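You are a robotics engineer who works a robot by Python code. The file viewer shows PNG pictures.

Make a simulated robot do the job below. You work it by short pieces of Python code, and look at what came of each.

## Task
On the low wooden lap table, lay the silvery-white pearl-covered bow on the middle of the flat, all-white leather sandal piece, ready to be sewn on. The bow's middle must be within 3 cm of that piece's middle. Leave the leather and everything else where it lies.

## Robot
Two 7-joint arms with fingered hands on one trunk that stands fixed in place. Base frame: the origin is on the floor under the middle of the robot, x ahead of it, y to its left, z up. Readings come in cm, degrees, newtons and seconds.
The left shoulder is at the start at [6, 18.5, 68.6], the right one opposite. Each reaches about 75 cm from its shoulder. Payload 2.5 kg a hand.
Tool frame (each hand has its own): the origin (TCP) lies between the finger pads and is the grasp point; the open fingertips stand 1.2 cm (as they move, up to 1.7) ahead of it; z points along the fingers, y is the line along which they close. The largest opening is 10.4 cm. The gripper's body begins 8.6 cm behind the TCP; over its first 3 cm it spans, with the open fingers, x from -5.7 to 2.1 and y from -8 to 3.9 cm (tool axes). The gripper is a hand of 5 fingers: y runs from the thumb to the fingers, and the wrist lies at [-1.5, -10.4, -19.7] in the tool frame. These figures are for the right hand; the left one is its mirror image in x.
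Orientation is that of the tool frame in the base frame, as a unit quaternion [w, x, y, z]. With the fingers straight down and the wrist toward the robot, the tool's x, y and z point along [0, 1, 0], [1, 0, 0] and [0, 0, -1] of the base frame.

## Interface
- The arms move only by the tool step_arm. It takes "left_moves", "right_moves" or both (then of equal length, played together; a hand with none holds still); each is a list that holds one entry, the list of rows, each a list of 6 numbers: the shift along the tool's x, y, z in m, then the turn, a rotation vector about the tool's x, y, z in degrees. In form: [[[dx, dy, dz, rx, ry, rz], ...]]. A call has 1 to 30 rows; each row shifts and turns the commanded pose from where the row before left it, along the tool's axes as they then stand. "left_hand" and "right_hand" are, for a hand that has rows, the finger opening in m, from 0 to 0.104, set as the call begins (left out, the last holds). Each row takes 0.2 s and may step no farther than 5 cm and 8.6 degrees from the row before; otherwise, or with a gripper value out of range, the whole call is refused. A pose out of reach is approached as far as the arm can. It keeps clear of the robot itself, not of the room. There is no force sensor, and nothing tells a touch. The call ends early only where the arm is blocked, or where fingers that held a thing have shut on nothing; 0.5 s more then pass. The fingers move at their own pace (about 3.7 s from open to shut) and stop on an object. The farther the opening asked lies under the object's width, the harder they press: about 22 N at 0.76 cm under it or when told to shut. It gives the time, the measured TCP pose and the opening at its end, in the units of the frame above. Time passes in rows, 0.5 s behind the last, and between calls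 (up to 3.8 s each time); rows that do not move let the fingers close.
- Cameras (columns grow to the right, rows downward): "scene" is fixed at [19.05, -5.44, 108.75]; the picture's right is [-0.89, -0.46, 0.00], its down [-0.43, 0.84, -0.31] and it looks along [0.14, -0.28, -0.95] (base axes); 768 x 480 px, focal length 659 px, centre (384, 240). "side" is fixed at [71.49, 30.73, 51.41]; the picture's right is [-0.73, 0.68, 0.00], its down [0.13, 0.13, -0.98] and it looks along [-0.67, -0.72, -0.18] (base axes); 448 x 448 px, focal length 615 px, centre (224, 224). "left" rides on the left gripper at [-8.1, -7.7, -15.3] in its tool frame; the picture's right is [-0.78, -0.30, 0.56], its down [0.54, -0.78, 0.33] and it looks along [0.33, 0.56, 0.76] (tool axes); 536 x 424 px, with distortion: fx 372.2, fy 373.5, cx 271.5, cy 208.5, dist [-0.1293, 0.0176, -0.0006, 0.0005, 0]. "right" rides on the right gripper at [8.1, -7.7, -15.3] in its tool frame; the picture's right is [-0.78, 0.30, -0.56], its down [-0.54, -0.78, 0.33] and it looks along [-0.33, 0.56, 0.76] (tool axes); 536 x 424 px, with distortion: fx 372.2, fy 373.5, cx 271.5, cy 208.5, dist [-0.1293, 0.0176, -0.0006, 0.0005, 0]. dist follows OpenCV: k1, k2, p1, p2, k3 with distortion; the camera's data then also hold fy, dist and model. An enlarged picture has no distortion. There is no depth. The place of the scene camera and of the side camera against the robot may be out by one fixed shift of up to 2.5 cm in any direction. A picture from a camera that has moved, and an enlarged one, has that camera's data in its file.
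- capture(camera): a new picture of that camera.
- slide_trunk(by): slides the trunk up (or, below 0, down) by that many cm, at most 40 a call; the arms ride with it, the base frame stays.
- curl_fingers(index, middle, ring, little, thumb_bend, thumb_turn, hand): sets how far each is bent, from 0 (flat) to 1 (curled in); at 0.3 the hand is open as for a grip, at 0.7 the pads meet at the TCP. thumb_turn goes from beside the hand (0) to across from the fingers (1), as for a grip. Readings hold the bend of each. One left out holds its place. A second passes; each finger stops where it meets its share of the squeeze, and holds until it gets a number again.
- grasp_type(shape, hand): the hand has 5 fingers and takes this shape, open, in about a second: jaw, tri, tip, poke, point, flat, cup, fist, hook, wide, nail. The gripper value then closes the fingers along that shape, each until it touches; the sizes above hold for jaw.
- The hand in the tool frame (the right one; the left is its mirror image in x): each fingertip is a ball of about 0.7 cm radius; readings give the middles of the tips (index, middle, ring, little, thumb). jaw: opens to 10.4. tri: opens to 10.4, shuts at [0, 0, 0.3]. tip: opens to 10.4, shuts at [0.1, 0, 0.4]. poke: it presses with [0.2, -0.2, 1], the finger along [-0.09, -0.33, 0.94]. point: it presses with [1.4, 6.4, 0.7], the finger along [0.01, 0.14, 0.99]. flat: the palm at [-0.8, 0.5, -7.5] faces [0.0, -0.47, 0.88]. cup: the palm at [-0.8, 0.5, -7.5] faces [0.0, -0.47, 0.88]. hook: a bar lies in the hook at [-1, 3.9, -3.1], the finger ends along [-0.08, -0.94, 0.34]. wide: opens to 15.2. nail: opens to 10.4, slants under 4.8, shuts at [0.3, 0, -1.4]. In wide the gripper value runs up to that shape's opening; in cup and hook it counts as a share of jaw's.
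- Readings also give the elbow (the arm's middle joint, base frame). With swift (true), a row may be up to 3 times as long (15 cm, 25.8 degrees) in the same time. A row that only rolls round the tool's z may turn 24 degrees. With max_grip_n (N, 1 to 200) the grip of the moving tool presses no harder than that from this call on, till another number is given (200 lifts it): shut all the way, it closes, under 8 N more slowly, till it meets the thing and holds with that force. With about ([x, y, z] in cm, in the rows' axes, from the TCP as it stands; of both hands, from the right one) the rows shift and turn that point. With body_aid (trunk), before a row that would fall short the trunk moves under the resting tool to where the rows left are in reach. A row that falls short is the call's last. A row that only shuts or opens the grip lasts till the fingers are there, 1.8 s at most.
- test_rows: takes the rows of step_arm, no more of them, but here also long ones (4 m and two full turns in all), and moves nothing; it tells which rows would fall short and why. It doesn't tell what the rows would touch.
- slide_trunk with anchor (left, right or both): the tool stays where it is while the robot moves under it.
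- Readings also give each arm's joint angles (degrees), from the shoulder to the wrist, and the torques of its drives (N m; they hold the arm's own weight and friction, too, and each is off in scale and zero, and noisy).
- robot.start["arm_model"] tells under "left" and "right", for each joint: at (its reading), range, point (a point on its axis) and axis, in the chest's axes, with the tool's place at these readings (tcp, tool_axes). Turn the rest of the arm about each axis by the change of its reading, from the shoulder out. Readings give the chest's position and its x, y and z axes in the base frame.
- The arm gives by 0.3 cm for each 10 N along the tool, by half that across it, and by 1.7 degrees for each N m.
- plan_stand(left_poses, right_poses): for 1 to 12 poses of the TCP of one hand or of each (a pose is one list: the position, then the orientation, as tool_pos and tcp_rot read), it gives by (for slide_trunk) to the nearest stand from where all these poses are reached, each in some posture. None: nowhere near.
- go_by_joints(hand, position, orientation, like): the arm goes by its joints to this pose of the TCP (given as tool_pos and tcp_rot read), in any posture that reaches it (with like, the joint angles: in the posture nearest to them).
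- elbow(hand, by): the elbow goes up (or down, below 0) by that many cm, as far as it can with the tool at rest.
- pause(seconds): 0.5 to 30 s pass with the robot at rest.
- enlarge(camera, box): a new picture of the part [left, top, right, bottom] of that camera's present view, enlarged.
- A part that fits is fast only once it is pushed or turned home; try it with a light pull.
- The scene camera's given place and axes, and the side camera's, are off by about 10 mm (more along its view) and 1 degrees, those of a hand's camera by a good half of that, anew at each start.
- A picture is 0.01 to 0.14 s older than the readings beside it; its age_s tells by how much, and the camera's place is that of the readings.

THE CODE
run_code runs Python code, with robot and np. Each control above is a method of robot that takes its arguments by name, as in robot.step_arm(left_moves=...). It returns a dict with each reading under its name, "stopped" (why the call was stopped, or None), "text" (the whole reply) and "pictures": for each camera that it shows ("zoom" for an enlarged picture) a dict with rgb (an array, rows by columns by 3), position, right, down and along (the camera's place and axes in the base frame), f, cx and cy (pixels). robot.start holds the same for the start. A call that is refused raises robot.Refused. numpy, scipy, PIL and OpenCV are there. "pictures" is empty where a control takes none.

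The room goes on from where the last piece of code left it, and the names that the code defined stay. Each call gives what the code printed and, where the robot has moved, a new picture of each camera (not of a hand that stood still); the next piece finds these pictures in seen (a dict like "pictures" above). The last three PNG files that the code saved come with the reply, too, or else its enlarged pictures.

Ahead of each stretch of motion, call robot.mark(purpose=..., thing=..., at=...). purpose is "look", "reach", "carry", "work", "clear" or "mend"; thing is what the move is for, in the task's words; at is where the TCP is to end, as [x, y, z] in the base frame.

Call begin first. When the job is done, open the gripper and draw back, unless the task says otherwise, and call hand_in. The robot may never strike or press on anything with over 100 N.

Request:
begin()

```text
The code runs in /workdir/runs/start0.
time_s: 0.0
left_tool_pos: [42.25, -0.41, 42.82]
left_tcp_rot: [-0.002, 0.707, 0.707, -0.001]
left_finger_gap: 10.36
left_shape: jaw
left_bend: [0.3, 0.3, 0.3, 0.3, 0.3, 0.97]
left_fingertips: [[-0.52, 5.79, 0.31], [1.11, 5.93, 0.35], [2.83, 5.94, -0.03], [4.31, 5.7, -1.83], [-0.02, -5.89, 0.23]]
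left_joint angles: [33.4, 3.7, -45.4, 114.8, 0.1, -109.6, 45.6]
left_joint torques: [8.18, -2.21, 1.99, 2.58, -0.62, 0.58, 0.0]
left_elbow: [22.03, 18.86, 47.04]
right_tool_pos: [27.62, -43.15, 41.79]
right_tcp_rot: [-0.001, 0.708, 0.707, -0.001]
right_finger_gap: 10.38
right_shape: jaw
right_bend: [0.3, 0.3, 0.3, 0.3, 0.3, 0.97]
right_fingertips: [[0.63, 5.83, 0.28], [-1.07, 5.94, 0.42], [-2.81, 5.82, 0.06], [-4.32, 5.66, -1.81], [0.04, -5.91, 0.23]]
right_joint angles: [-39.1, 39.6, 58.3, 121.6, 68.4, -76.9, -13.3]
right_joint torques: [0.96, 5.61, 2.9, 3.45, 0.14, 0.87, -0.05]
right_elbow: [-5.71, -37.12, 52.58]
trunk travel left (down, up): [-24.1, 60.9]
chest position: [0.27, -0.12, 68.63]
chest axes: [[1.0, -0.0004, -0.002], [0.0004, 1.0, 0.0019], [0.002, -0.0019, 1.0]]
at 0 s; pictures: scene, right, left, side
```

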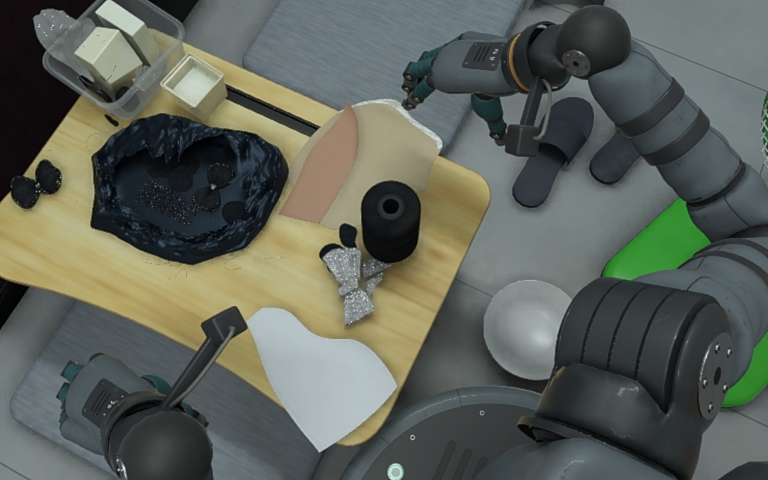

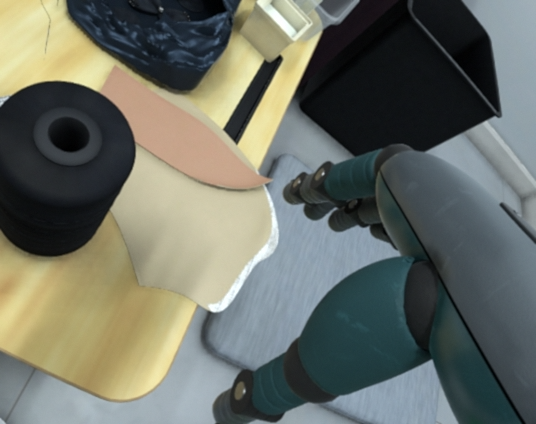

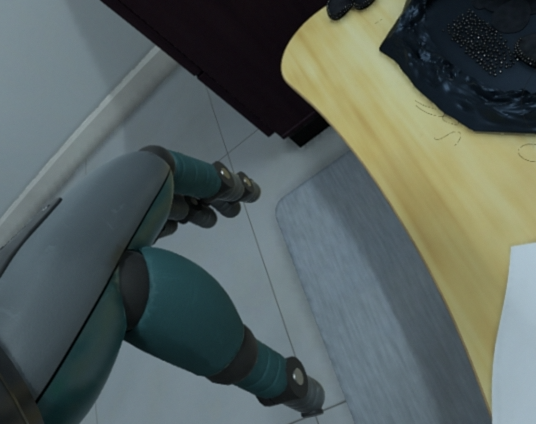

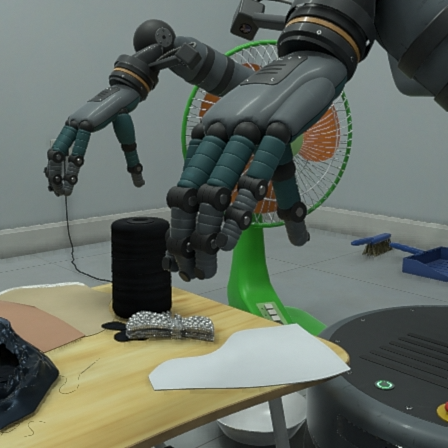

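```python
from PIL import Image
import json
def save(p,name): Image.fromarray(np.asarray(p['rgb']).astype(np.uint8)).save(name)
z1=robot.enlarge(camera='scene',box=[290,200,430,340])['pictures']['zoom']; save(z1,'z1.png')
z2=robot.enlarge(camera='side',box=[90,270,240,380])['pictures']['zoom']; save(z2,'z2.png')
z3=robot.enlarge(camera='scene',box=[220,270,430,470])['pictures']['zoom']; save(z3,'z3.png')
for z in (z1,z2,z3): print({k:(v if k!='rgb' else v.shape) for k,v in z.items()})
for c,z in robot.start['pictures'].items(): print(c,{k:(v if k!='rgb' else v.shape) for k,v in z.items()})
print(robot.start['arm_model'])
```

```text
{'position': array([ 19.05,  -5.44, 108.75]), 'right': array([-0.8891, -0.4577,  0.    ]), 'down': array([-0.4348,  0.8446, -0.3125]), 'along': array([ 0.143 , -0.2778, -0.9499]), 'f': 2260.8, 'cx': 466.3, 'cy': 137.1, 'age_s': 0.033, 'rgb': (480, 768, 3)}
{'position': array([71.49, 30.73, 51.41]), 'right': array([-0.7287,  0.6849,  0.    ]), 'down': array([ 0.1257,  0.1337, -0.983 ]), 'along': array([-0.6733, -0.7163, -0.1835]), 'f': 1838.1, 'cx': 400.2, 'cy': -77.7, 'age_s': 0.032, 'rgb': (448, 448, 3)}
{'position': array([ 19.05,  -5.44, 108.75]), 'right': array([-0.8891, -0.4577,  0.    ]), 'down': array([-0.4348,  0.8446, -0.3125]), 'along': array([ 0.143 , -0.2778, -0.9499]), 'f': 1582.5, 'cx': 525.6, 'cy': -72.0, 'age_s': 0.033, 'rgb': (480, 768, 3)}
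scene {'position': array([ 19.05,  -5.44, 108.75]), 'right': array([-0.8891, -0.4577,  0.    ]), 'down': array([-0.4348,  0.8446, -0.3125]), 'along': array([ 0.143 , -0.2778, -0.9499]), 'f': 659.4, 'cx': 384.0, 'cy': 240.0, 'age_s': 0.033, 'rgb': (480, 768, 3)}
right {'position': array([ 19.91, -35.03,  57.22]), 'right': array([ 0.2947, -0.7764,  0.5571]), 'down': array([-0.7785, -0.5331, -0.3312]), 'along': array([ 0.5542, -0.3361, -0.7615]), 'f': 372.2, 'cx': 271.5, 'cy': 208.5, 'fy': 373.5, 'dist': array([-0.1293,  0.0176, -0.0006,  0.0005,  0.    ]), 'model': 'radial', 'age_s': 0.047, 'rgb': (424, 536, 3)}
left {'position': array([34.72, -8.59, 58.  ]), 'right': array([-0.2971, -0.7748, -0.5581]), 'down': array([-0.7766,  0.5362, -0.3307]), 'along': array([ 0.5554,  0.3351, -0.761 ]), 'f': 372.2, 'cx': 271.5, 'cy': 208.5, 'fy': 373.5, 'dist': array([-0.1293,  0.0176, -0.0006,  0.0005,  0.    ]), 'model': 'radial', 'age_s': 0.038, 'rgb': (424, 536, 3)}
side {'position': array([71.49, 30.73, 51.41]), 'right': array([-0.7287,  0.6849,  0.    ]), 'down': array([ 0.1257,  0.1337, -0.983 ]), 'along': array([-0.6733, -0.7163, -0.1835]), 'f': 615.4, 'cx': 224.0, 'cy': 224.0, 'age_s': 0.032, 'rgb': (448, 448, 3)}
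{'left': {'at': [33.4, 3.74, -45.44, 114.83, 0.06, -109.56, 45.6], 'range': [[-66.0, 170.0], [-23.0, 147.0], [-147.0, 147.0], [2.0, 144.0], [-164.0, 164.0], [-115.0, 115.0], [-172.0, 172.0]], 'point': [[5.86, 12.61, -0.02], [5.86, 18.63, -0.03], [10.33, 19.15, -6.77], [21.96, 18.93, -21.79], [26.11, 12.97, -17.57], [31.71, 1.33, -6.0], [35.03, 1.31, -10.38]], 'axis': [[0.0, -1.0, 0.0019], [0.8337, 0.0011, 0.5522], [-0.551, -0.0636, 0.8321], [-0.5688, -0.701, -0.4303], [-0.3228, 0.6714, -0.667], [-0.5696, -0.7007, -0.4296], [-0.6042, 0.0025, 0.7969]], 'slides': [False, False, False, False, False, False, False], 'tcp': [42.21, -0.23, -25.69], 'tool_axes': [[0.0003, 1.0, -0.0029], [1.0, -0.0003, 0.0029], [0.0029, -0.0029, -1.0]]}, 'right': {'at': [-39.09, 39.6, 58.27, 121.6, 68.36, -76.86, -13.31], 'range': [[-66.0, 170.0], [-23.0, 147.0], [-147.0, 147.0], [2.0, 144.0], [-164.0, 164.0], [-115.0, 115.0], [-172.0, 172.0]], 'point': [[5.86, -12.35, 0.03], [5.86, -18.37, 0.04], [1.94, -23.54, -4.8], [-5.72, -36.92, -15.91], [1.52, -40.52, -13.64], [17.0, -44.39, -6.85], [20.32, -44.41, -11.24]], 'axis': [[0.0, -1.0, 0.0019], [-0.7774, 0.0012, 0.629], [-0.4847, -0.6386, -0.5977], [-0.4503, -0.4037, 0.7964], [0.8926, -0.2233, 0.3915], [-0.1845, -0.9736, -0.1348], [0.6034, -0.004, -0.7974]], 'slides': [False, False, False, False, False, False, False], 'tcp': [27.49, -42.98, -26.56], 'tool_axes': [[0.001, 1.0, -0.0043], [1.0, -0.0009, 0.002], [0.002, -0.0043, -1.0]]}}
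at 0 s; pictures: z1.png, z2.png, z3.png
```

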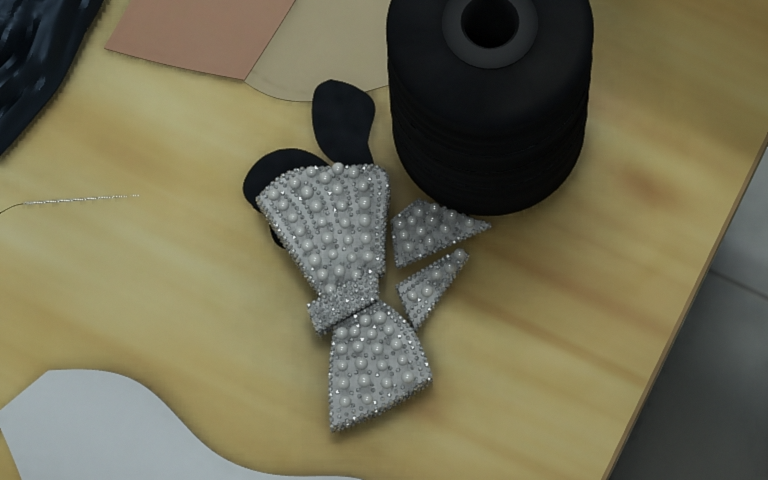

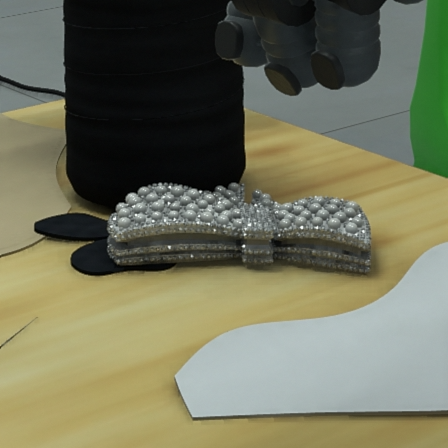

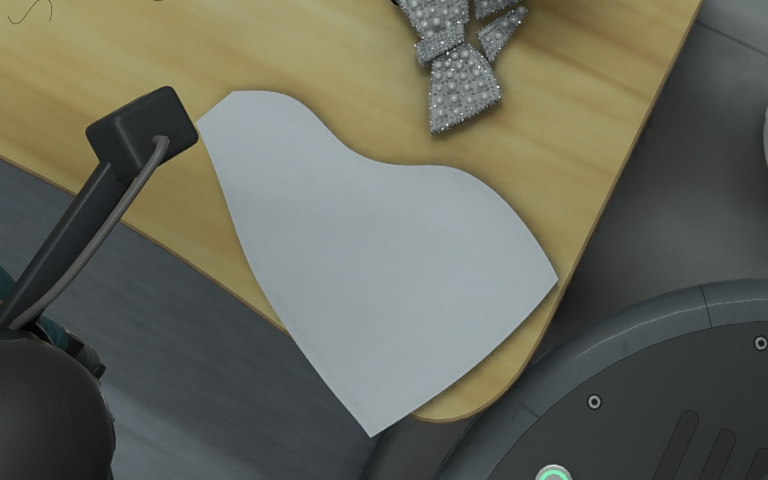

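```python
import cv2
from scipy.spatial.transform import Rotation as Rot
def ray(p,uv):
    u,v=uv
    if 'dist' in p and p.get('dist') is not None:
        K=np.array([[p['f'],0,p['cx']],[0,p.get('fy',p['f']),p['cy']],[0,0,1]])
        x,y=cv2.undistortPointsIter(np.array([[[u,v]]],float),K,np.array(p['dist']),None,None,(3,50,1e-9))[0,0]
    else:
        x=(u-p['cx'])/p['f']; y=(v-p['cy'])/p['f']
    d=x*np.array(p['right'])+y*np.array(p['down'])+np.array(p['along'])
    return np.array(p['position'],float),d/np.linalg.norm(d)
def onz(p,uv,z):
    o,d=ray(p,uv); return o+d*(z-o[2])/d[2]
def tri(*obs):
    A=np.zeros((3,3));b=np.zeros(3);rs=[]
    for p,uv in obs:
        o,d=ray(p,uv);M=np.eye(3)-np.outer(d,d);A+=M;b+=M@o;rs.append((o,M))
    x=np.linalg.solve(A,b)
    return x.round(2),[round(float(np.linalg.norm(M@(x-o))),2) for o,M in rs]
def proj(p,X):
    X=np.array(X,float)-p['position']; z=X@p['along']; x=X@p['right']/z; y=X@p['down']/z
    if p.get('dist') is not None:
        k1,k2,p1,p2,k3=p['dist']; r2=x*x+y*y; s=1+k1*r2+k2*r2*r2
        x,y=x*s+2*p1*x*y+p2*(r2+2*x*x), y*s+p1*(r2+2*y*y)+2*p2*x*y
    return np.array([p['cx']+p['f']*x,p['cy']+p.get('fy',p['f'])*y]).T
S0=robot.start['pictures']
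# white piece corners
print(tri((z3,(197,122)),(z2,(193,417))))
print(tri((z3,(233,92)),(z2,(176,376))))
print(tri((z3,(371,437)),(S0['side'],(351,370))))
print(tri((z3,(558,279)),(S0['side'],(296,324))))
print('left',tri((z3,(197,122)),(S0['left'],(511,246))), tri((z2,(193,417)),(S0['left'],(511,246))))
print('pink corner', tri((z1,(105,48)),(S0['right'],(114,66))))
print('pink tip', tri((S0['scene'],(350,103)),(S0['right'],(272,180))))
z4=robot.enlarge(camera='scene',box=[310,240,400,330])['pictures']['zoom']; save(z4,'z1.png')
z5=robot.enlarge(camera='side',box=[120,290,220,360])['pictures']['zoom']; save(z5,'z2.png')
z6=robot.enlarge(camera='side',box=[140,260,360,440])['pictures']['zoom']; save(z6,'z3.png')
```

```text
(array([ 41.24, -11.52,  26.87]), [0.7, 0.7])
(array([ 40.27, -13.72,  27.16]), [0.73, 0.73])
(array([25.57, -1.73, 27.07]), [0.86, 0.86])
(array([ 20.75, -12.67,  27.65]), [0.9, 0.9])
left (array([ 41.58, -12.01,  27.8 ]), [0.1, 0.1]) (array([ 41.26, -11.65,  26.84]), [0.79, 0.79])
pink corner (array([ 46.17, -26.85,  25.47]), [0.36, 0.36])
pink tip (array([ 45.38, -46.58,  26.12]), [0.93, 0.93])
at 0 s; pictures: z1.png, z2.png, z3.png
```

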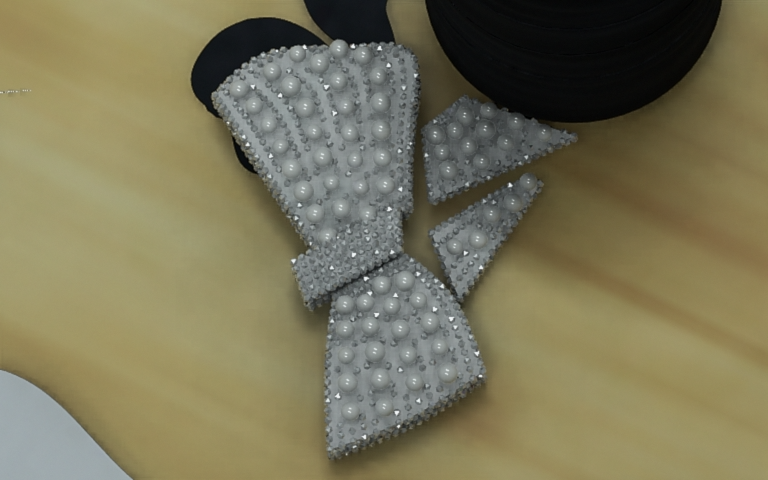

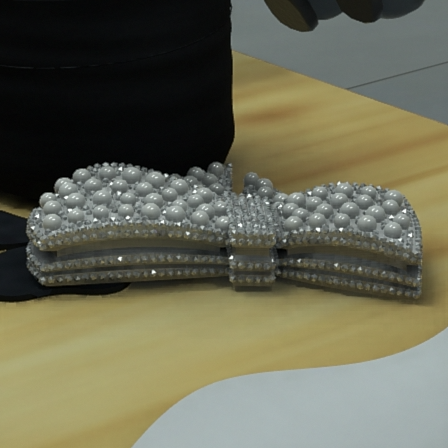

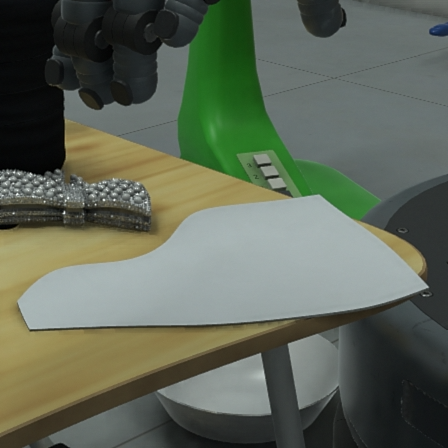

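```python
def quatR(q): return Rot.from_quat([q[1],q[2],q[3],q[0]]).as_matrix()
def tips(r,h):
    return np.array(r[h+'_tool_pos'])+np.array(r[h+'_fingertips'])@quatR(r[h+'_tcp_rot']).T
def ann(p,pts,name,rad=None,scale=1):
    im=np.ascontiguousarray(np.asarray(p['rgb']).astype(np.uint8))
    im=cv2.resize(im,None,fx=scale,fy=scale,interpolation=cv2.INTER_CUBIC)
    for i,X in enumerate(pts):
        u=proj(p,X)*scale
        if np.abs(u).max()>5000: continue
        r=3 if rad is None else int(scale*rad*p['f']/((np.array(X)-p['position'])@p['along']))
        cv2.circle(im,(int(u[0]),int(u[1])),abs(r),(255,0,0),1); cv2.putText(im,str(i),(int(u[0]),int(u[1])),0,0.4,(255,255,0))
    Image.fromarray(im).save(name)
st=robot.start
TL=tips(st,'left');TR=tips(st,'right')
a=robot.enlarge(camera='scene',box=[385,35,545,155])['pictures']['zoom']; ann(a,TR,'z1.png',0.7)
b=robot.enlarge(camera='side',box=[30,100,160,230])['pictures']['zoom']; ann(b,TR,'z2.png',0.7,2)
c=robot.enlarge(camera='side',box=[150,140,320,310])['pictures']['zoom']; ann(c,TL,'z3.png',0.7,2)
print(proj(a,TR),proj(b,TR)*2,proj(c,TL)*2)
```

```text
[[204.32346461 246.87494454]
 [226.58786231 202.13854097]
 [257.29891499 150.74253697]
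 [289.86812259  76.03948608]
 [585.50985824 396.93826807]] [[145.1984318  598.29056991]
 [ 97.41294376 598.02203283]
 [ 59.58537025 570.93683115]
 [ 25.64480981 468.75736822]
 [649.90243068 543.8208792 ]] [[ 18.37877885 571.63313621]
 [ 91.08397685 598.60065334]
 [181.68251943 591.54713367]
 [280.14110948 453.28490588]
 [680.29102816 447.12916343]]
at 0 s; pictures: z1.png, z2.png, z3.png
```

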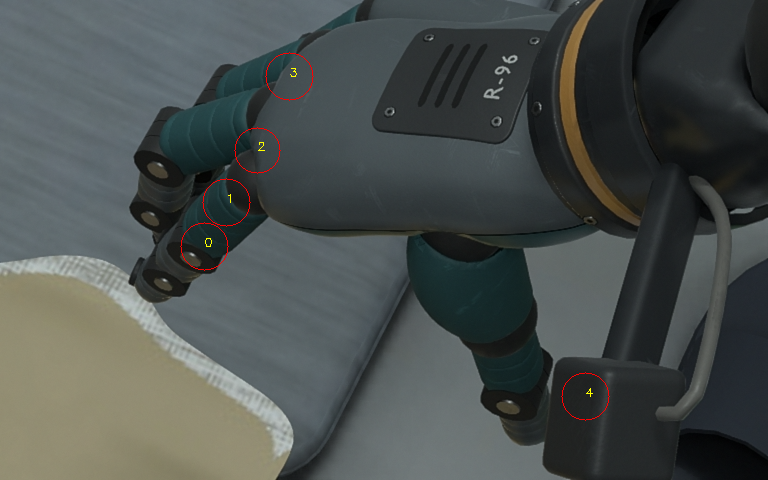

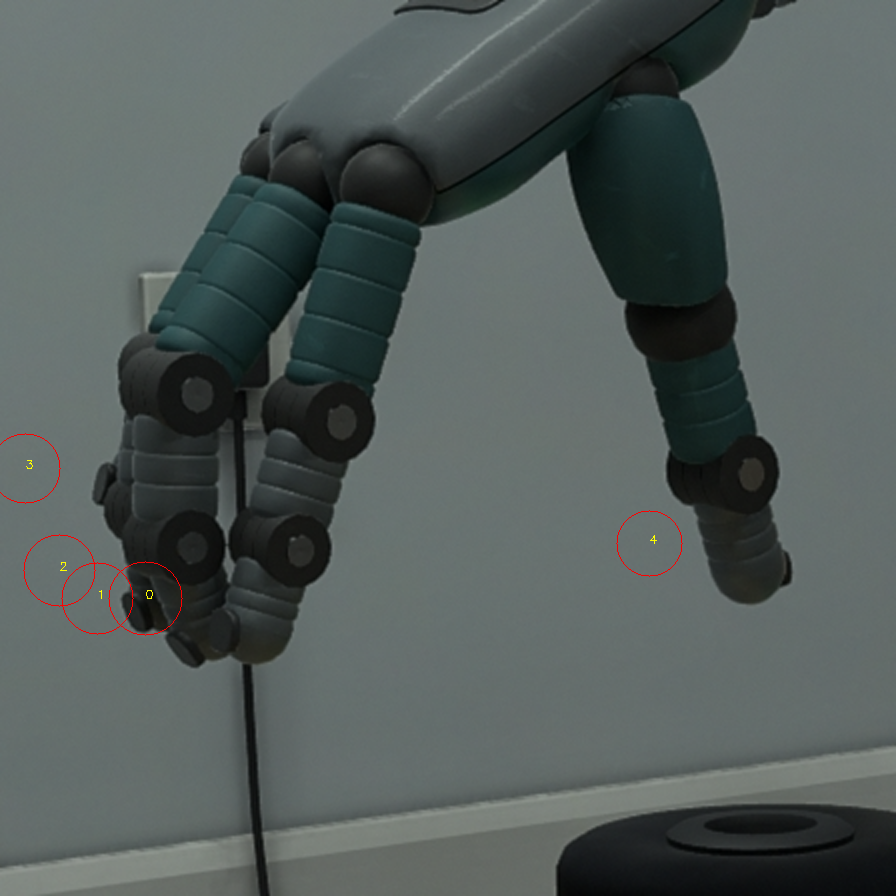

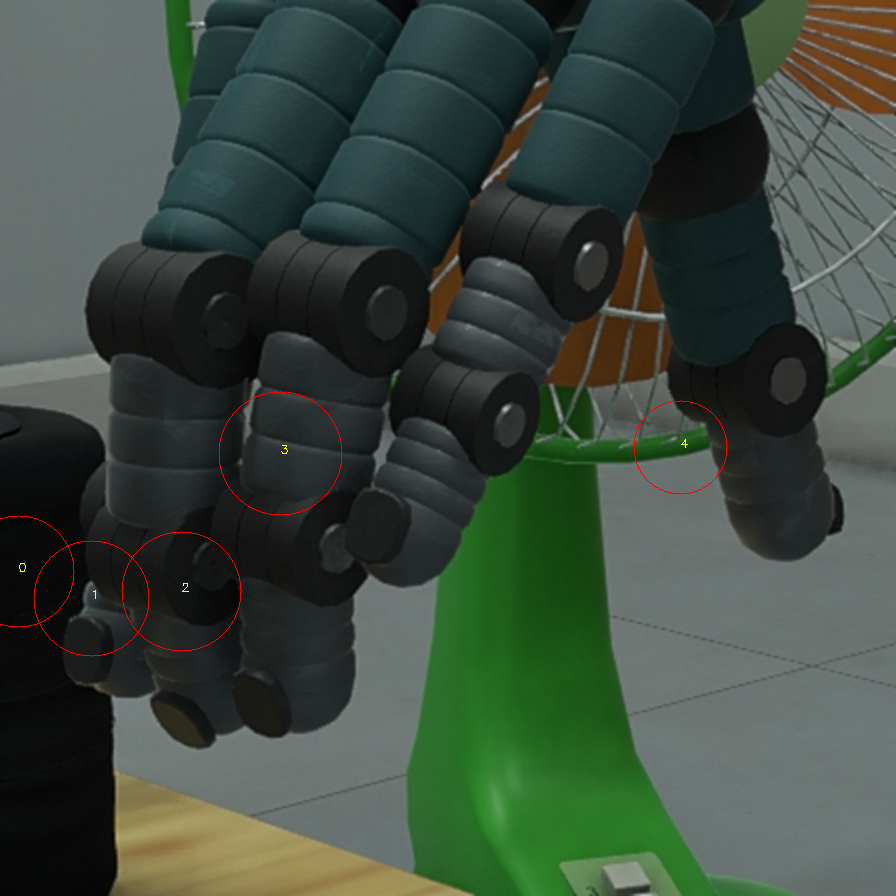

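```python
ann(S0['right'],TR,'z1.png',0.7,2); ann(S0['left'],TL,'z2.png',0.7,2)
d=robot.enlarge(camera='scene',box=[255,80,515,270])['pictures']['zoom']; ann(d,[],'z3.png',None,2)
```

```text
at 0 s; pictures: z1.png, z2.png, z3.png
```

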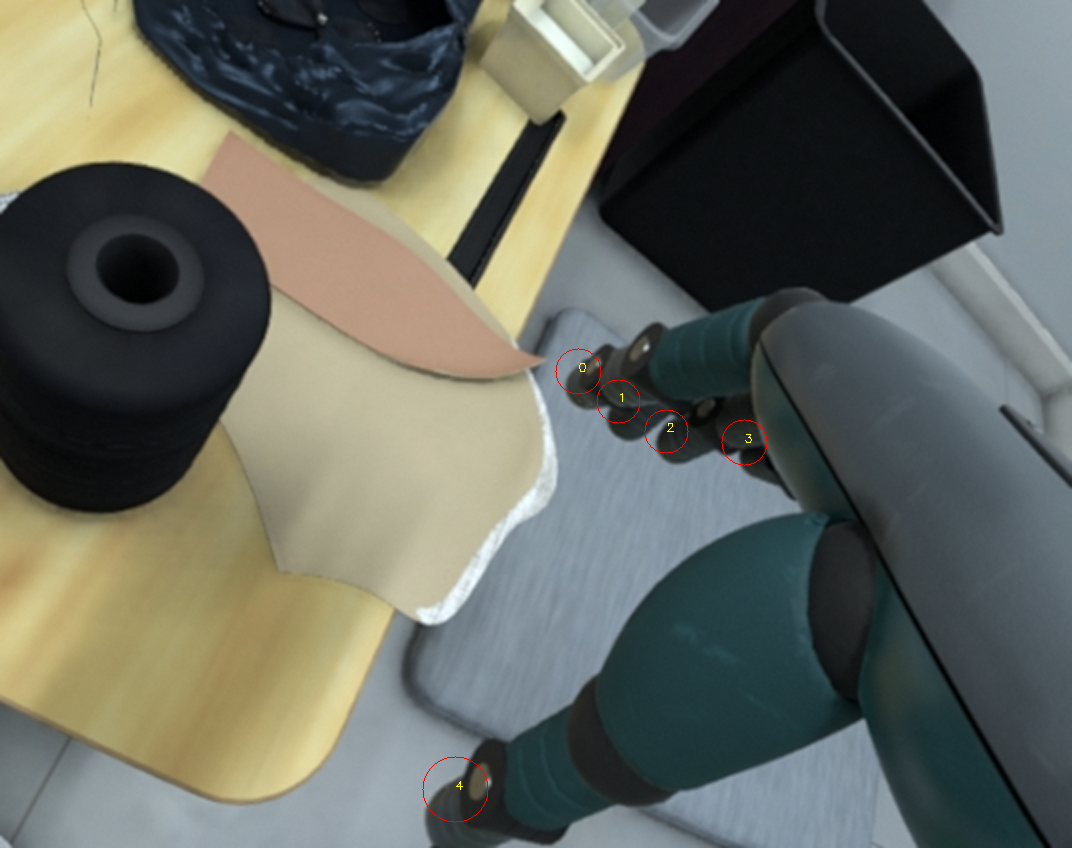

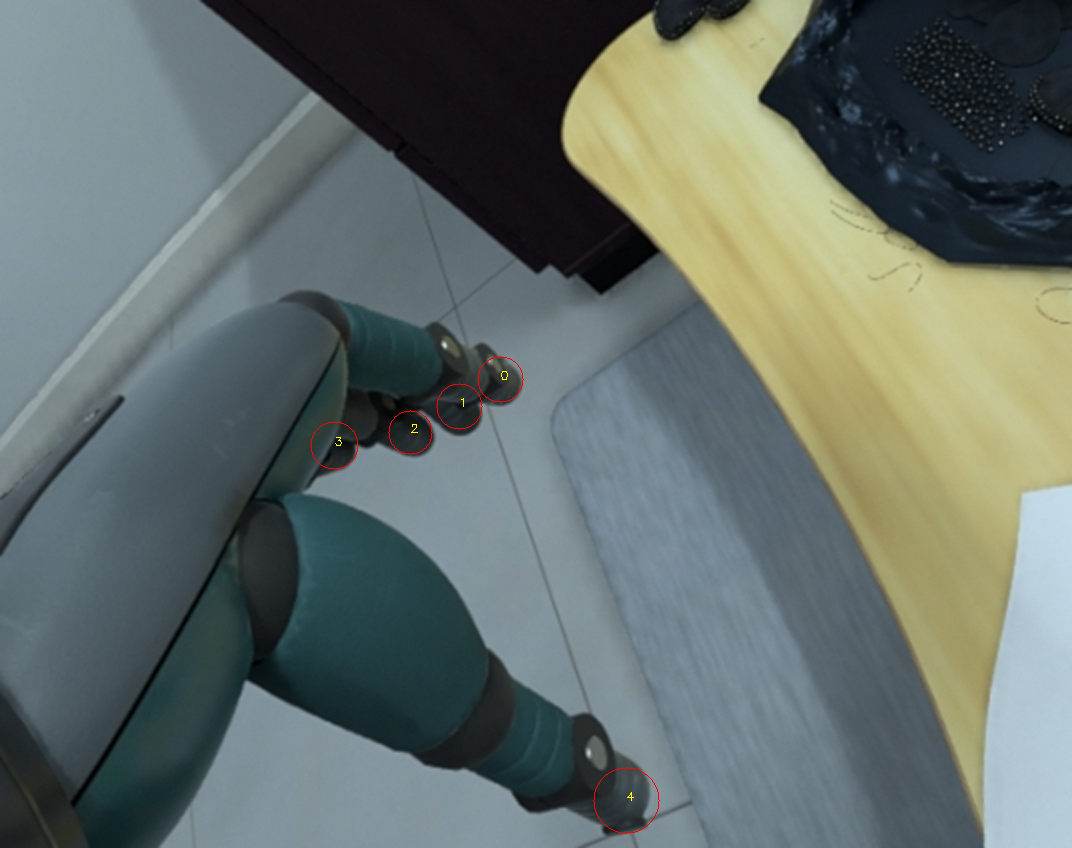

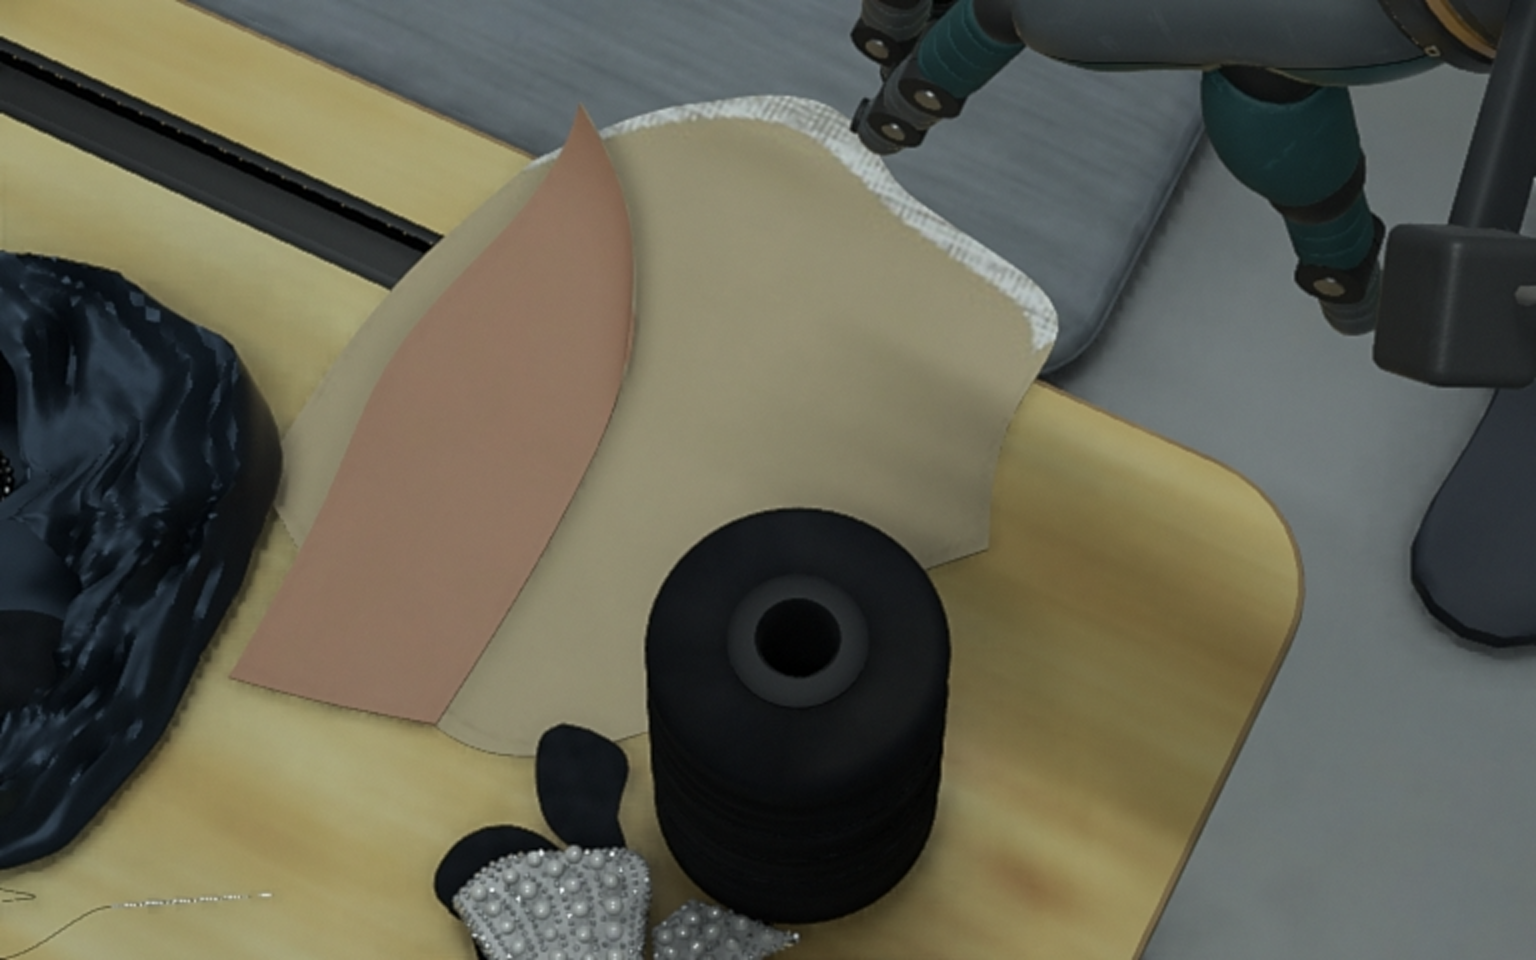

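```python
e=robot.enlarge(camera='scene',box=[70,170,300,314])['pictures']['zoom']; ann(e,[],'z1.png',None,2)
f=robot.enlarge(camera='side',box=[0,205,200,405])['pictures']['zoom']; ann(f,[],'z2.png',None,2)
g=robot.enlarge(camera='scene',box=[10,0,270,162])['pictures']['zoom']; ann(g,[],'z3.png',None,2)
```

```text
at 0 s; pictures: z1.png, z2.png, z3.png
```

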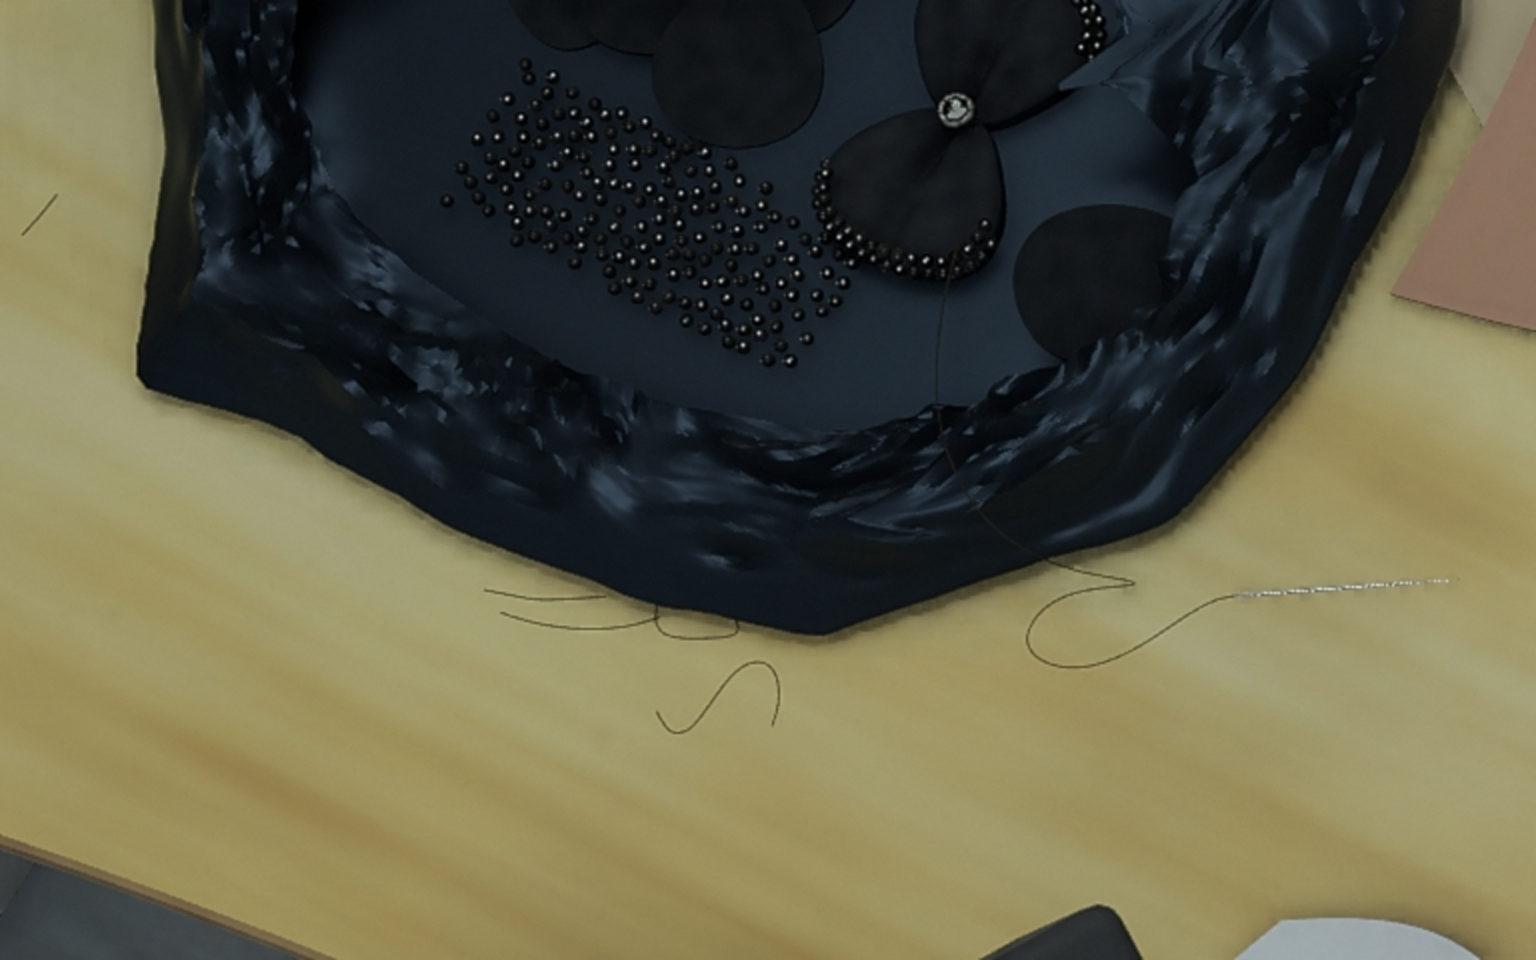

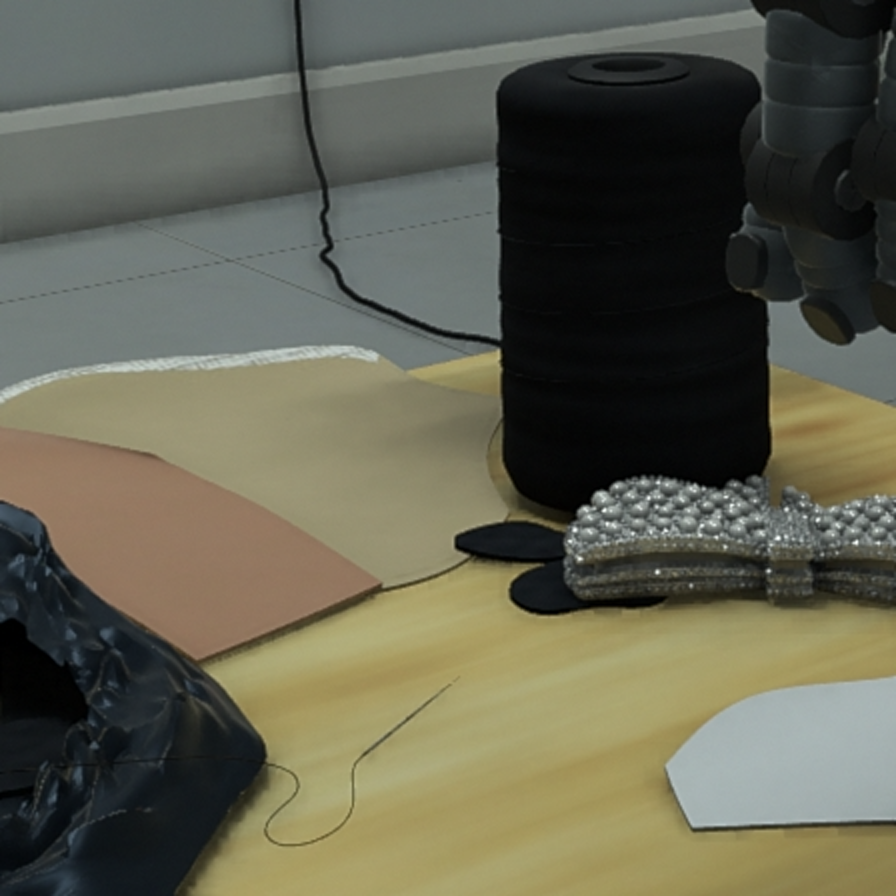

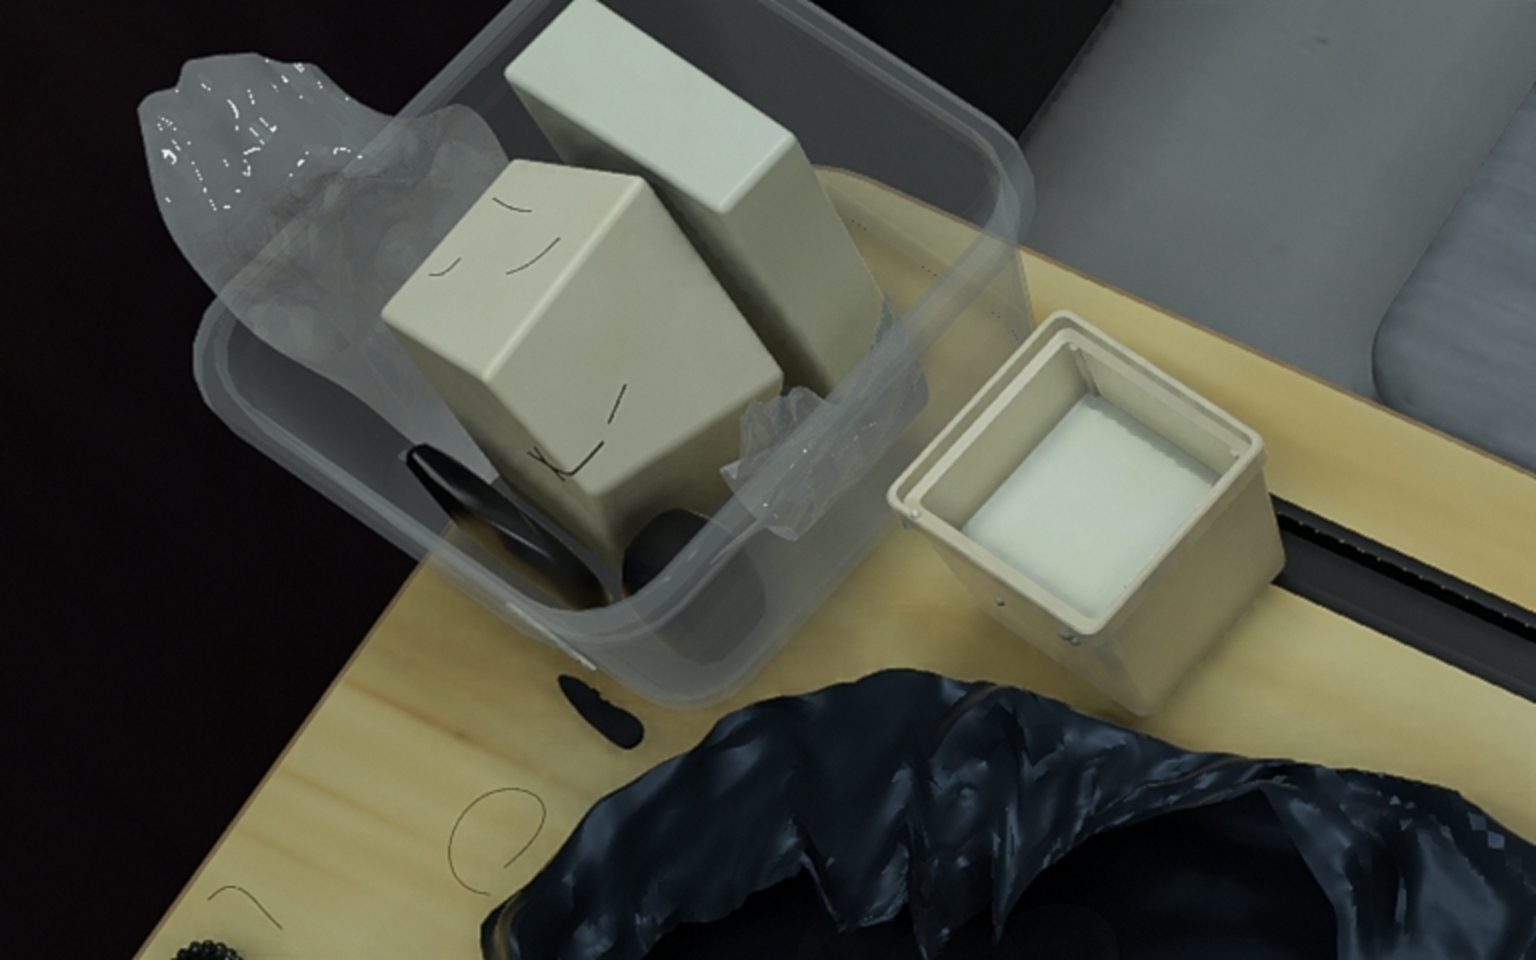

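```python
from scipy.optimize import least_squares
R0=S0['right'];L0=S0['left']
h=lambda u,v:(u/2,v/2)
# obs: (cam, pic, uv)
known=[('scene',a,(153,281),TR[0]),('scene',a,(527,424),TR[4]),
('side',b,h(256,628),TR[0]),('side',b,h(748,570),TR[4]),
('side',c,h(130,643),TL[0]),('side',c,h(203,680),TL[1]),('side',c,h(296,678),TL[2]),('side',c,h(402,527),TL[3]),('side',c,h(781,509),TL[4]),
('right',R0,h(588,387),TR[0]),('right',R0,h(629,418),TR[1]),('right',R0,h(678,442),TR[2]),('right',R0,h(459,819),TR[4]),
('left',L0,h(500,382),TL[0]),('left',L0,h(459,413),TL[1]),('left',L0,h(414,435),TL[2]),('left',L0,h(617,795),TL[4])]
feat={
'w1':[('scene',z3,(197,122)),('side',z2,(193,417)),('left',L0,h(1022,493))],
'w2':[('scene',z3,(233,92)),('side',z2,(176,376))],
'w3':[('scene',z3,(371,437)),('side',z6,(429,288))],
'w4':[('scene',z3,(558,279)),('side',z6,(320,195))],
'p1':[('scene',d,h(230,677)),('right',R0,h(230,131)),('side',f,h(195,661))],
'p2':[('scene',d,h(436,723)),('side',f,h(383,585))],
'p3':[('scene',d,h(581,103)),('right',R0,h(547,361))],
'b1':[('scene',d,h(988,548)),('right',R0,h(279,571))],
'sp':[('scene',d,h(797,637)),('right',R0,h(138,268)),('side',f,h(629,65))],
'ntip':[('scene',e,h(1455,580)),('side',f,h(459,678)),('right',R0,h(90,108))],
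'neye':[('scene',e,h(1235,596)),('side',f,h(362,757)),('right',R0,h(100,47))],
't1':[('scene',e,h(657,712)),('left',L0,h(868,277))],
't2':[('scene',e,h(773,725)),('left',L0,h(908,290))],
't3':[('scene',e,h(485,590)),('left',L0,h(831,201))],
'bag':[('scene',e,h(142,383)),('left',L0,h(759,98))],
'gem':[('scene',e,h(956,109)),('right',R0,h(322,18))],
'box1':[('scene',g,h(1144,716)),('right',R0,h(481,64))],
'box2':[('scene',g,h(1285,570)),('right',R0,h(539,126))],
'box3':[('scene',g,h(1262,443)),('right',R0,h(587,80))],
}
ontable=['ntip','neye','t1','t2','t3','box1','box2']
cams=['scene','side','left','right']
def corr(p,x):
    # x: shift(3) and rotvec(deg,3) in camera axes
    A=np.array([p['right'],p['down'],p['along']]).T
    q=dict(p); q['position']=np.array(p['position'])+A@x[:3]
    B=A@Rot.from_rotvec(np.radians(x[3:])).as_matrix()
    q['right'],q['down'],q['along']=B.T
    return q
def BA():
    names=list(feat)
    X0=[tri(*[(p,uv) for _,p,uv in feat[n]])[0] for n in names]
    def res(x):
        C={c_:x[6*i:6*i+6] for i,c_ in enumerate(cams)}; sh=x[24:27]; zt=x[27]; P=x[28:].reshape(-1,3); r=[]
        for c_ in cams:
            A=np.array([S0[c_]['right'],S0[c_]['down'],S0[c_]['along']]).T
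            if c_ in('scene','side'): r+=list((A@C[c_][:3]-sh)/0.9)+list(C[c_][3:]/0.8)
            else: r+=list(C[c_][:3]/0.45)+list(C[c_][3:]/0.5)
        r+=list(sh/1.3)
        def er(c_,p,uv,X,s):
            q=corr(p,C[c_]); dep=(X-q['position'])@q['along']
            return list((proj(q,X)-uv)*dep/p['f']/s)
        for c_,p,uv,X in known: r+=er(c_,p,uv,X,0.1)
        for n,X in zip(names,P):
            for c_,p,uv in feat[n]: r+=er(c_,p,uv,X,0.07)
            if n in ontable: r.append((X[2]-zt)/0.1)
        return np.array(r)
    s=least_squares(res,np.r_[np.zeros(27),26,np.ravel(X0)],loss='soft_l1')
    x=s.x; cov=np.linalg.inv(s.jac.T@s.jac)
    print('rms',np.sqrt(np.mean(s.fun**2)),'max',np.abs(s.fun).max(),'table',x[27],np.sqrt(cov[27,27]),'sd pt',np.sqrt(np.diag(cov)[28:31]))
    return {c_:x[6*i:6*i+6] for i,c_ in enumerate(cams)},x[27],dict(zip(names,x[28:].reshape(-1,3)))
np.set_printoptions(precision=2,suppress=True)
C,ZT,P=BA()
print(C);print(P)
```

```text
rms 0.7582294093945608 max 5.5010304287446194 table 27.072344416831548 0.1275754665274898 sd pt [0.12 0.12 0.11]
{'scene': array([ 0.84, -0.59, -2.3 , -0.04,  0.18,  0.84]), 'side': array([-0.84, -1.28, -0.24, -0.48, -0.77, -0.12]), 'left': array([ 0.02, -0.14, -0.72,  0.03,  0.16, -0.2 ]), 'right': array([-0.16, -0.37,  0.48,  0.09, -0.24, -0.73])}
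{'w1': array([ 41.57, -12.65,  27.13]), 'w2': array([ 40.56, -14.91,  27.38]), 'w3': array([25.55, -2.63, 27.54]), 'w4': array([ 20.53, -13.77,  27.9 ]), 'p1': array([ 45.11, -27.29,  27.16]), 'p2': array([ 39.49, -28.56,  27.21]), 'p3': array([ 44.3 , -46.39,  28.28]), 'b1': array([ 28.41, -39.64,  27.33]), 'sp': array([ 30.01, -30.95,  38.92]), 'ntip': array([ 41.04, -22.5 ,  27.12]), 'neye': array([ 44.75, -20.32,  27.04]), 't1': array([ 53.75, -13.08,  27.05]), 't2': array([ 51.67, -13.92,  27.08]), 't3': array([ 58.24, -13.77,  27.07]), 'bag': array([ 66.61, -14.34,  27.51]), 'gem': array([ 54.82, -26.63,  27.84]), 'box1': array([ 61.6 , -34.9 ,  27.11]), 'box2': array([ 60.65, -40.01,  27.04]), 'box3': array([ 60.13, -40.33,  32.25])}
at 0 s; pictures: none, as the robot has not moved
```

```python
cs=lambda p:corr(p,C['scene']); cd=lambda p:corr(p,C['side']); cl=lambda p:corr(p,C['left']); cr=lambda p:corr(p,C['right'])
def ortho(p,z,xr,yr,s,name,pts=None):
    # x up, y left
    xs=np.arange(xr[1],xr[0],-1/s); ys=np.arange(yr[1],yr[0],-1/s)
    G=np.stack(np.meshgrid(xs,ys,indexing='ij')+[np.full((len(xs),len(ys)),z)],-1) if isinstance(np.meshgrid(xs,ys),list) else np.stack(list(np.meshgrid(xs,ys,indexing='ij'))+[np.full((len(xs),len(ys)),z)],-1)
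    uv=proj(p,G.reshape(-1,3)).reshape(len(xs),len(ys),2).astype(np.float32)
    raw=cv2.remap(np.asarray(p['rgb']).astype(np.uint8),uv[...,0],uv[...,1],cv2.INTER_CUBIC); im=raw.copy()
    for x in range(int(xr[0]),int(xr[1])+1,2):
        v=int((xr[1]-x)*s); cv2.line(im,(0,v),(im.shape[1],v),(0,120,255),1); cv2.putText(im,str(x),(2,v-2),0,0.45,(255,0,0))
    for y in range(int(yr[0]),int(yr[1])+1,2):
        u=int((yr[1]-y)*s); cv2.line(im,(u,0),(u,im.shape[0]),(0,120,255),1); cv2.putText(im,str(y),(u+2,12),0,0.45,(255,0,0))
    im=cv2.addWeighted(im,0.7,raw,0.3,0)
    for q in (pts if pts is not None else []):
        cv2.circle(im,(int((yr[1]-q[1])*s),int((xr[1]-q[0])*s)),int(0.7*s),(255,0,255),2)
    if name: Image.fromarray(im).save(name)
    return raw,G
big=robot.enlarge(camera='scene',box=[230,170,450,460])['pictures']['zoom']
raw,G=ortho(cs(big),27.4,(16,48),(-38,0),25,'z1.png')
hsv=cv2.cvtColor(raw,cv2.COLOR_RGB2HSV); m=((hsv[...,1]<40)&(hsv[...,2]>120)).astype(np.uint8)
m=cv2.morphologyEx(m,cv2.MORPH_OPEN,np.ones((5,5)))
n,lab,stt,cen=cv2.connectedComponentsWithStats(m); k=1+np.argmax(stt[1:,4]); W=G[lab==k]
print('white centroid',W.mean(0),'bbox',W.min(0),W.max(0),(W.min(0)+W.max(0))/2, cv2.minAreaRect(W[:,:2].astype(np.float32)))
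ortho(cs(z1),28.7,(22,42),(-36,-14),45,'z2.png')
print('knot top front',tri((cs(z4),(303,275)),(cd(z5),(253,236))))
print('right wing front top',tri((cs(z4),(330,448)),(cd(z5),(419,255))))
print('left wing front top',tri((cs(z4),(214,98)),(cd(z5),(36,238))))
print('tail tip',tri((cs(z4),(528,181)),(cd(z5),(252,181))))
print('knot bottom',onz(cd(z5),(253,291),ZT),'wing bottom',onz(cd(z5),(418,300),ZT))
```

```text
white centroid [ 30.04 -10.76  27.4 ] bbox [ 20.6  -16.64  27.4 ] [41.56 -2.64 27.4 ] [31.08 -9.64 27.4 ] ((31.28561782836914, -12.091641426086426), (12.940443992614746, 19.425561904907227), 65.55609130859375)
knot top front (array([ 32.38, -21.13,  28.4 ]), [0.04, 0.04])
right wing front top (array([ 29.9 , -17.72,  28.22]), [0.01, 0.01])
left wing front top (array([ 36.51, -24.2 ,  28.51]), [0.13, 0.13])
tail tip (array([ 28.68, -25.84,  27.7 ]), [0.0, 0.0])
knot bottom [ 32.55 -20.89  27.07] wing bottom [ 29.93 -17.7   27.07]
at 0 s; pictures: z1.png, z2.png
```

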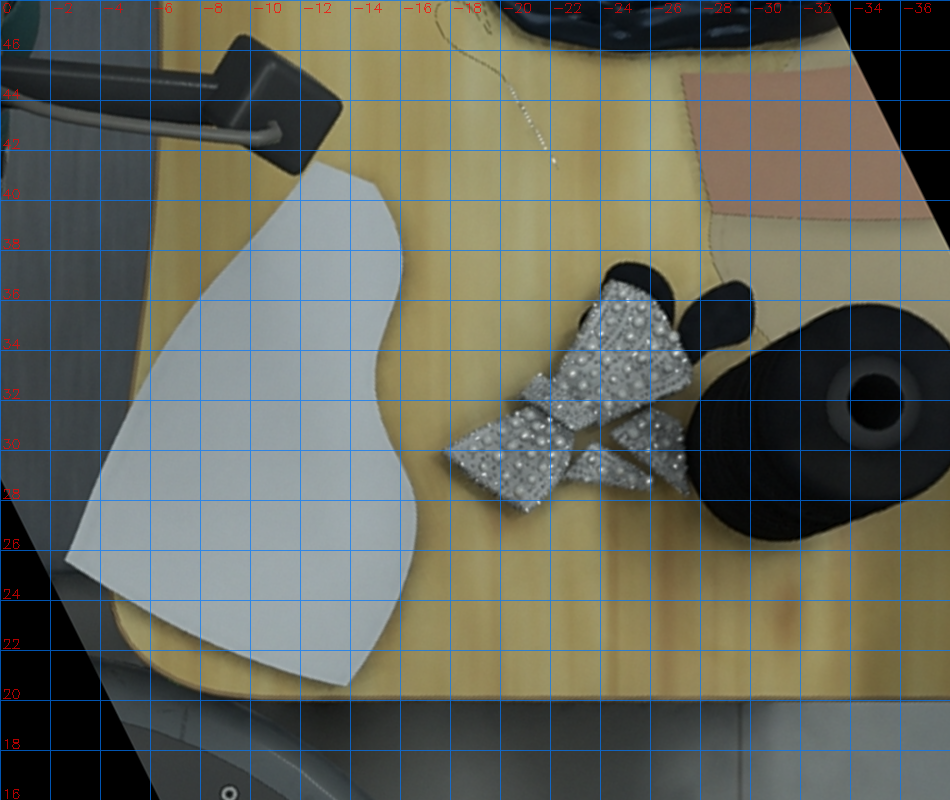

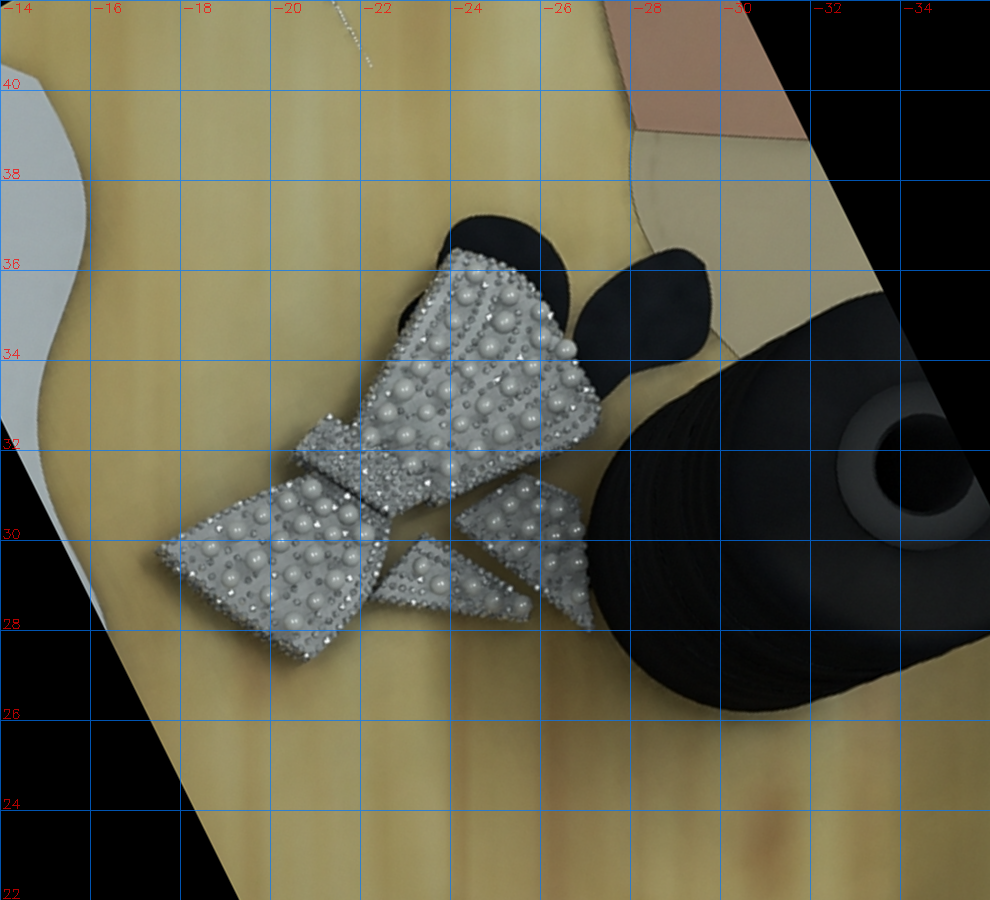

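```python
s1=robot.enlarge(camera='side',box=[95,290,170,365])['pictures']['zoom']; ann(s1,[],'z1.png',None,2)
s2=robot.enlarge(camera='side',box=[160,290,235,365])['pictures']['zoom']; ann(s2,[],'z2.png',None,2)
s3=robot.enlarge(camera='scene',box=[300,215,400,295])['pictures']['zoom']; ann(s3,[],'z3.png',None,2)
```

```text
at 0 s; pictures: z1.png, z2.png, z3.png
```

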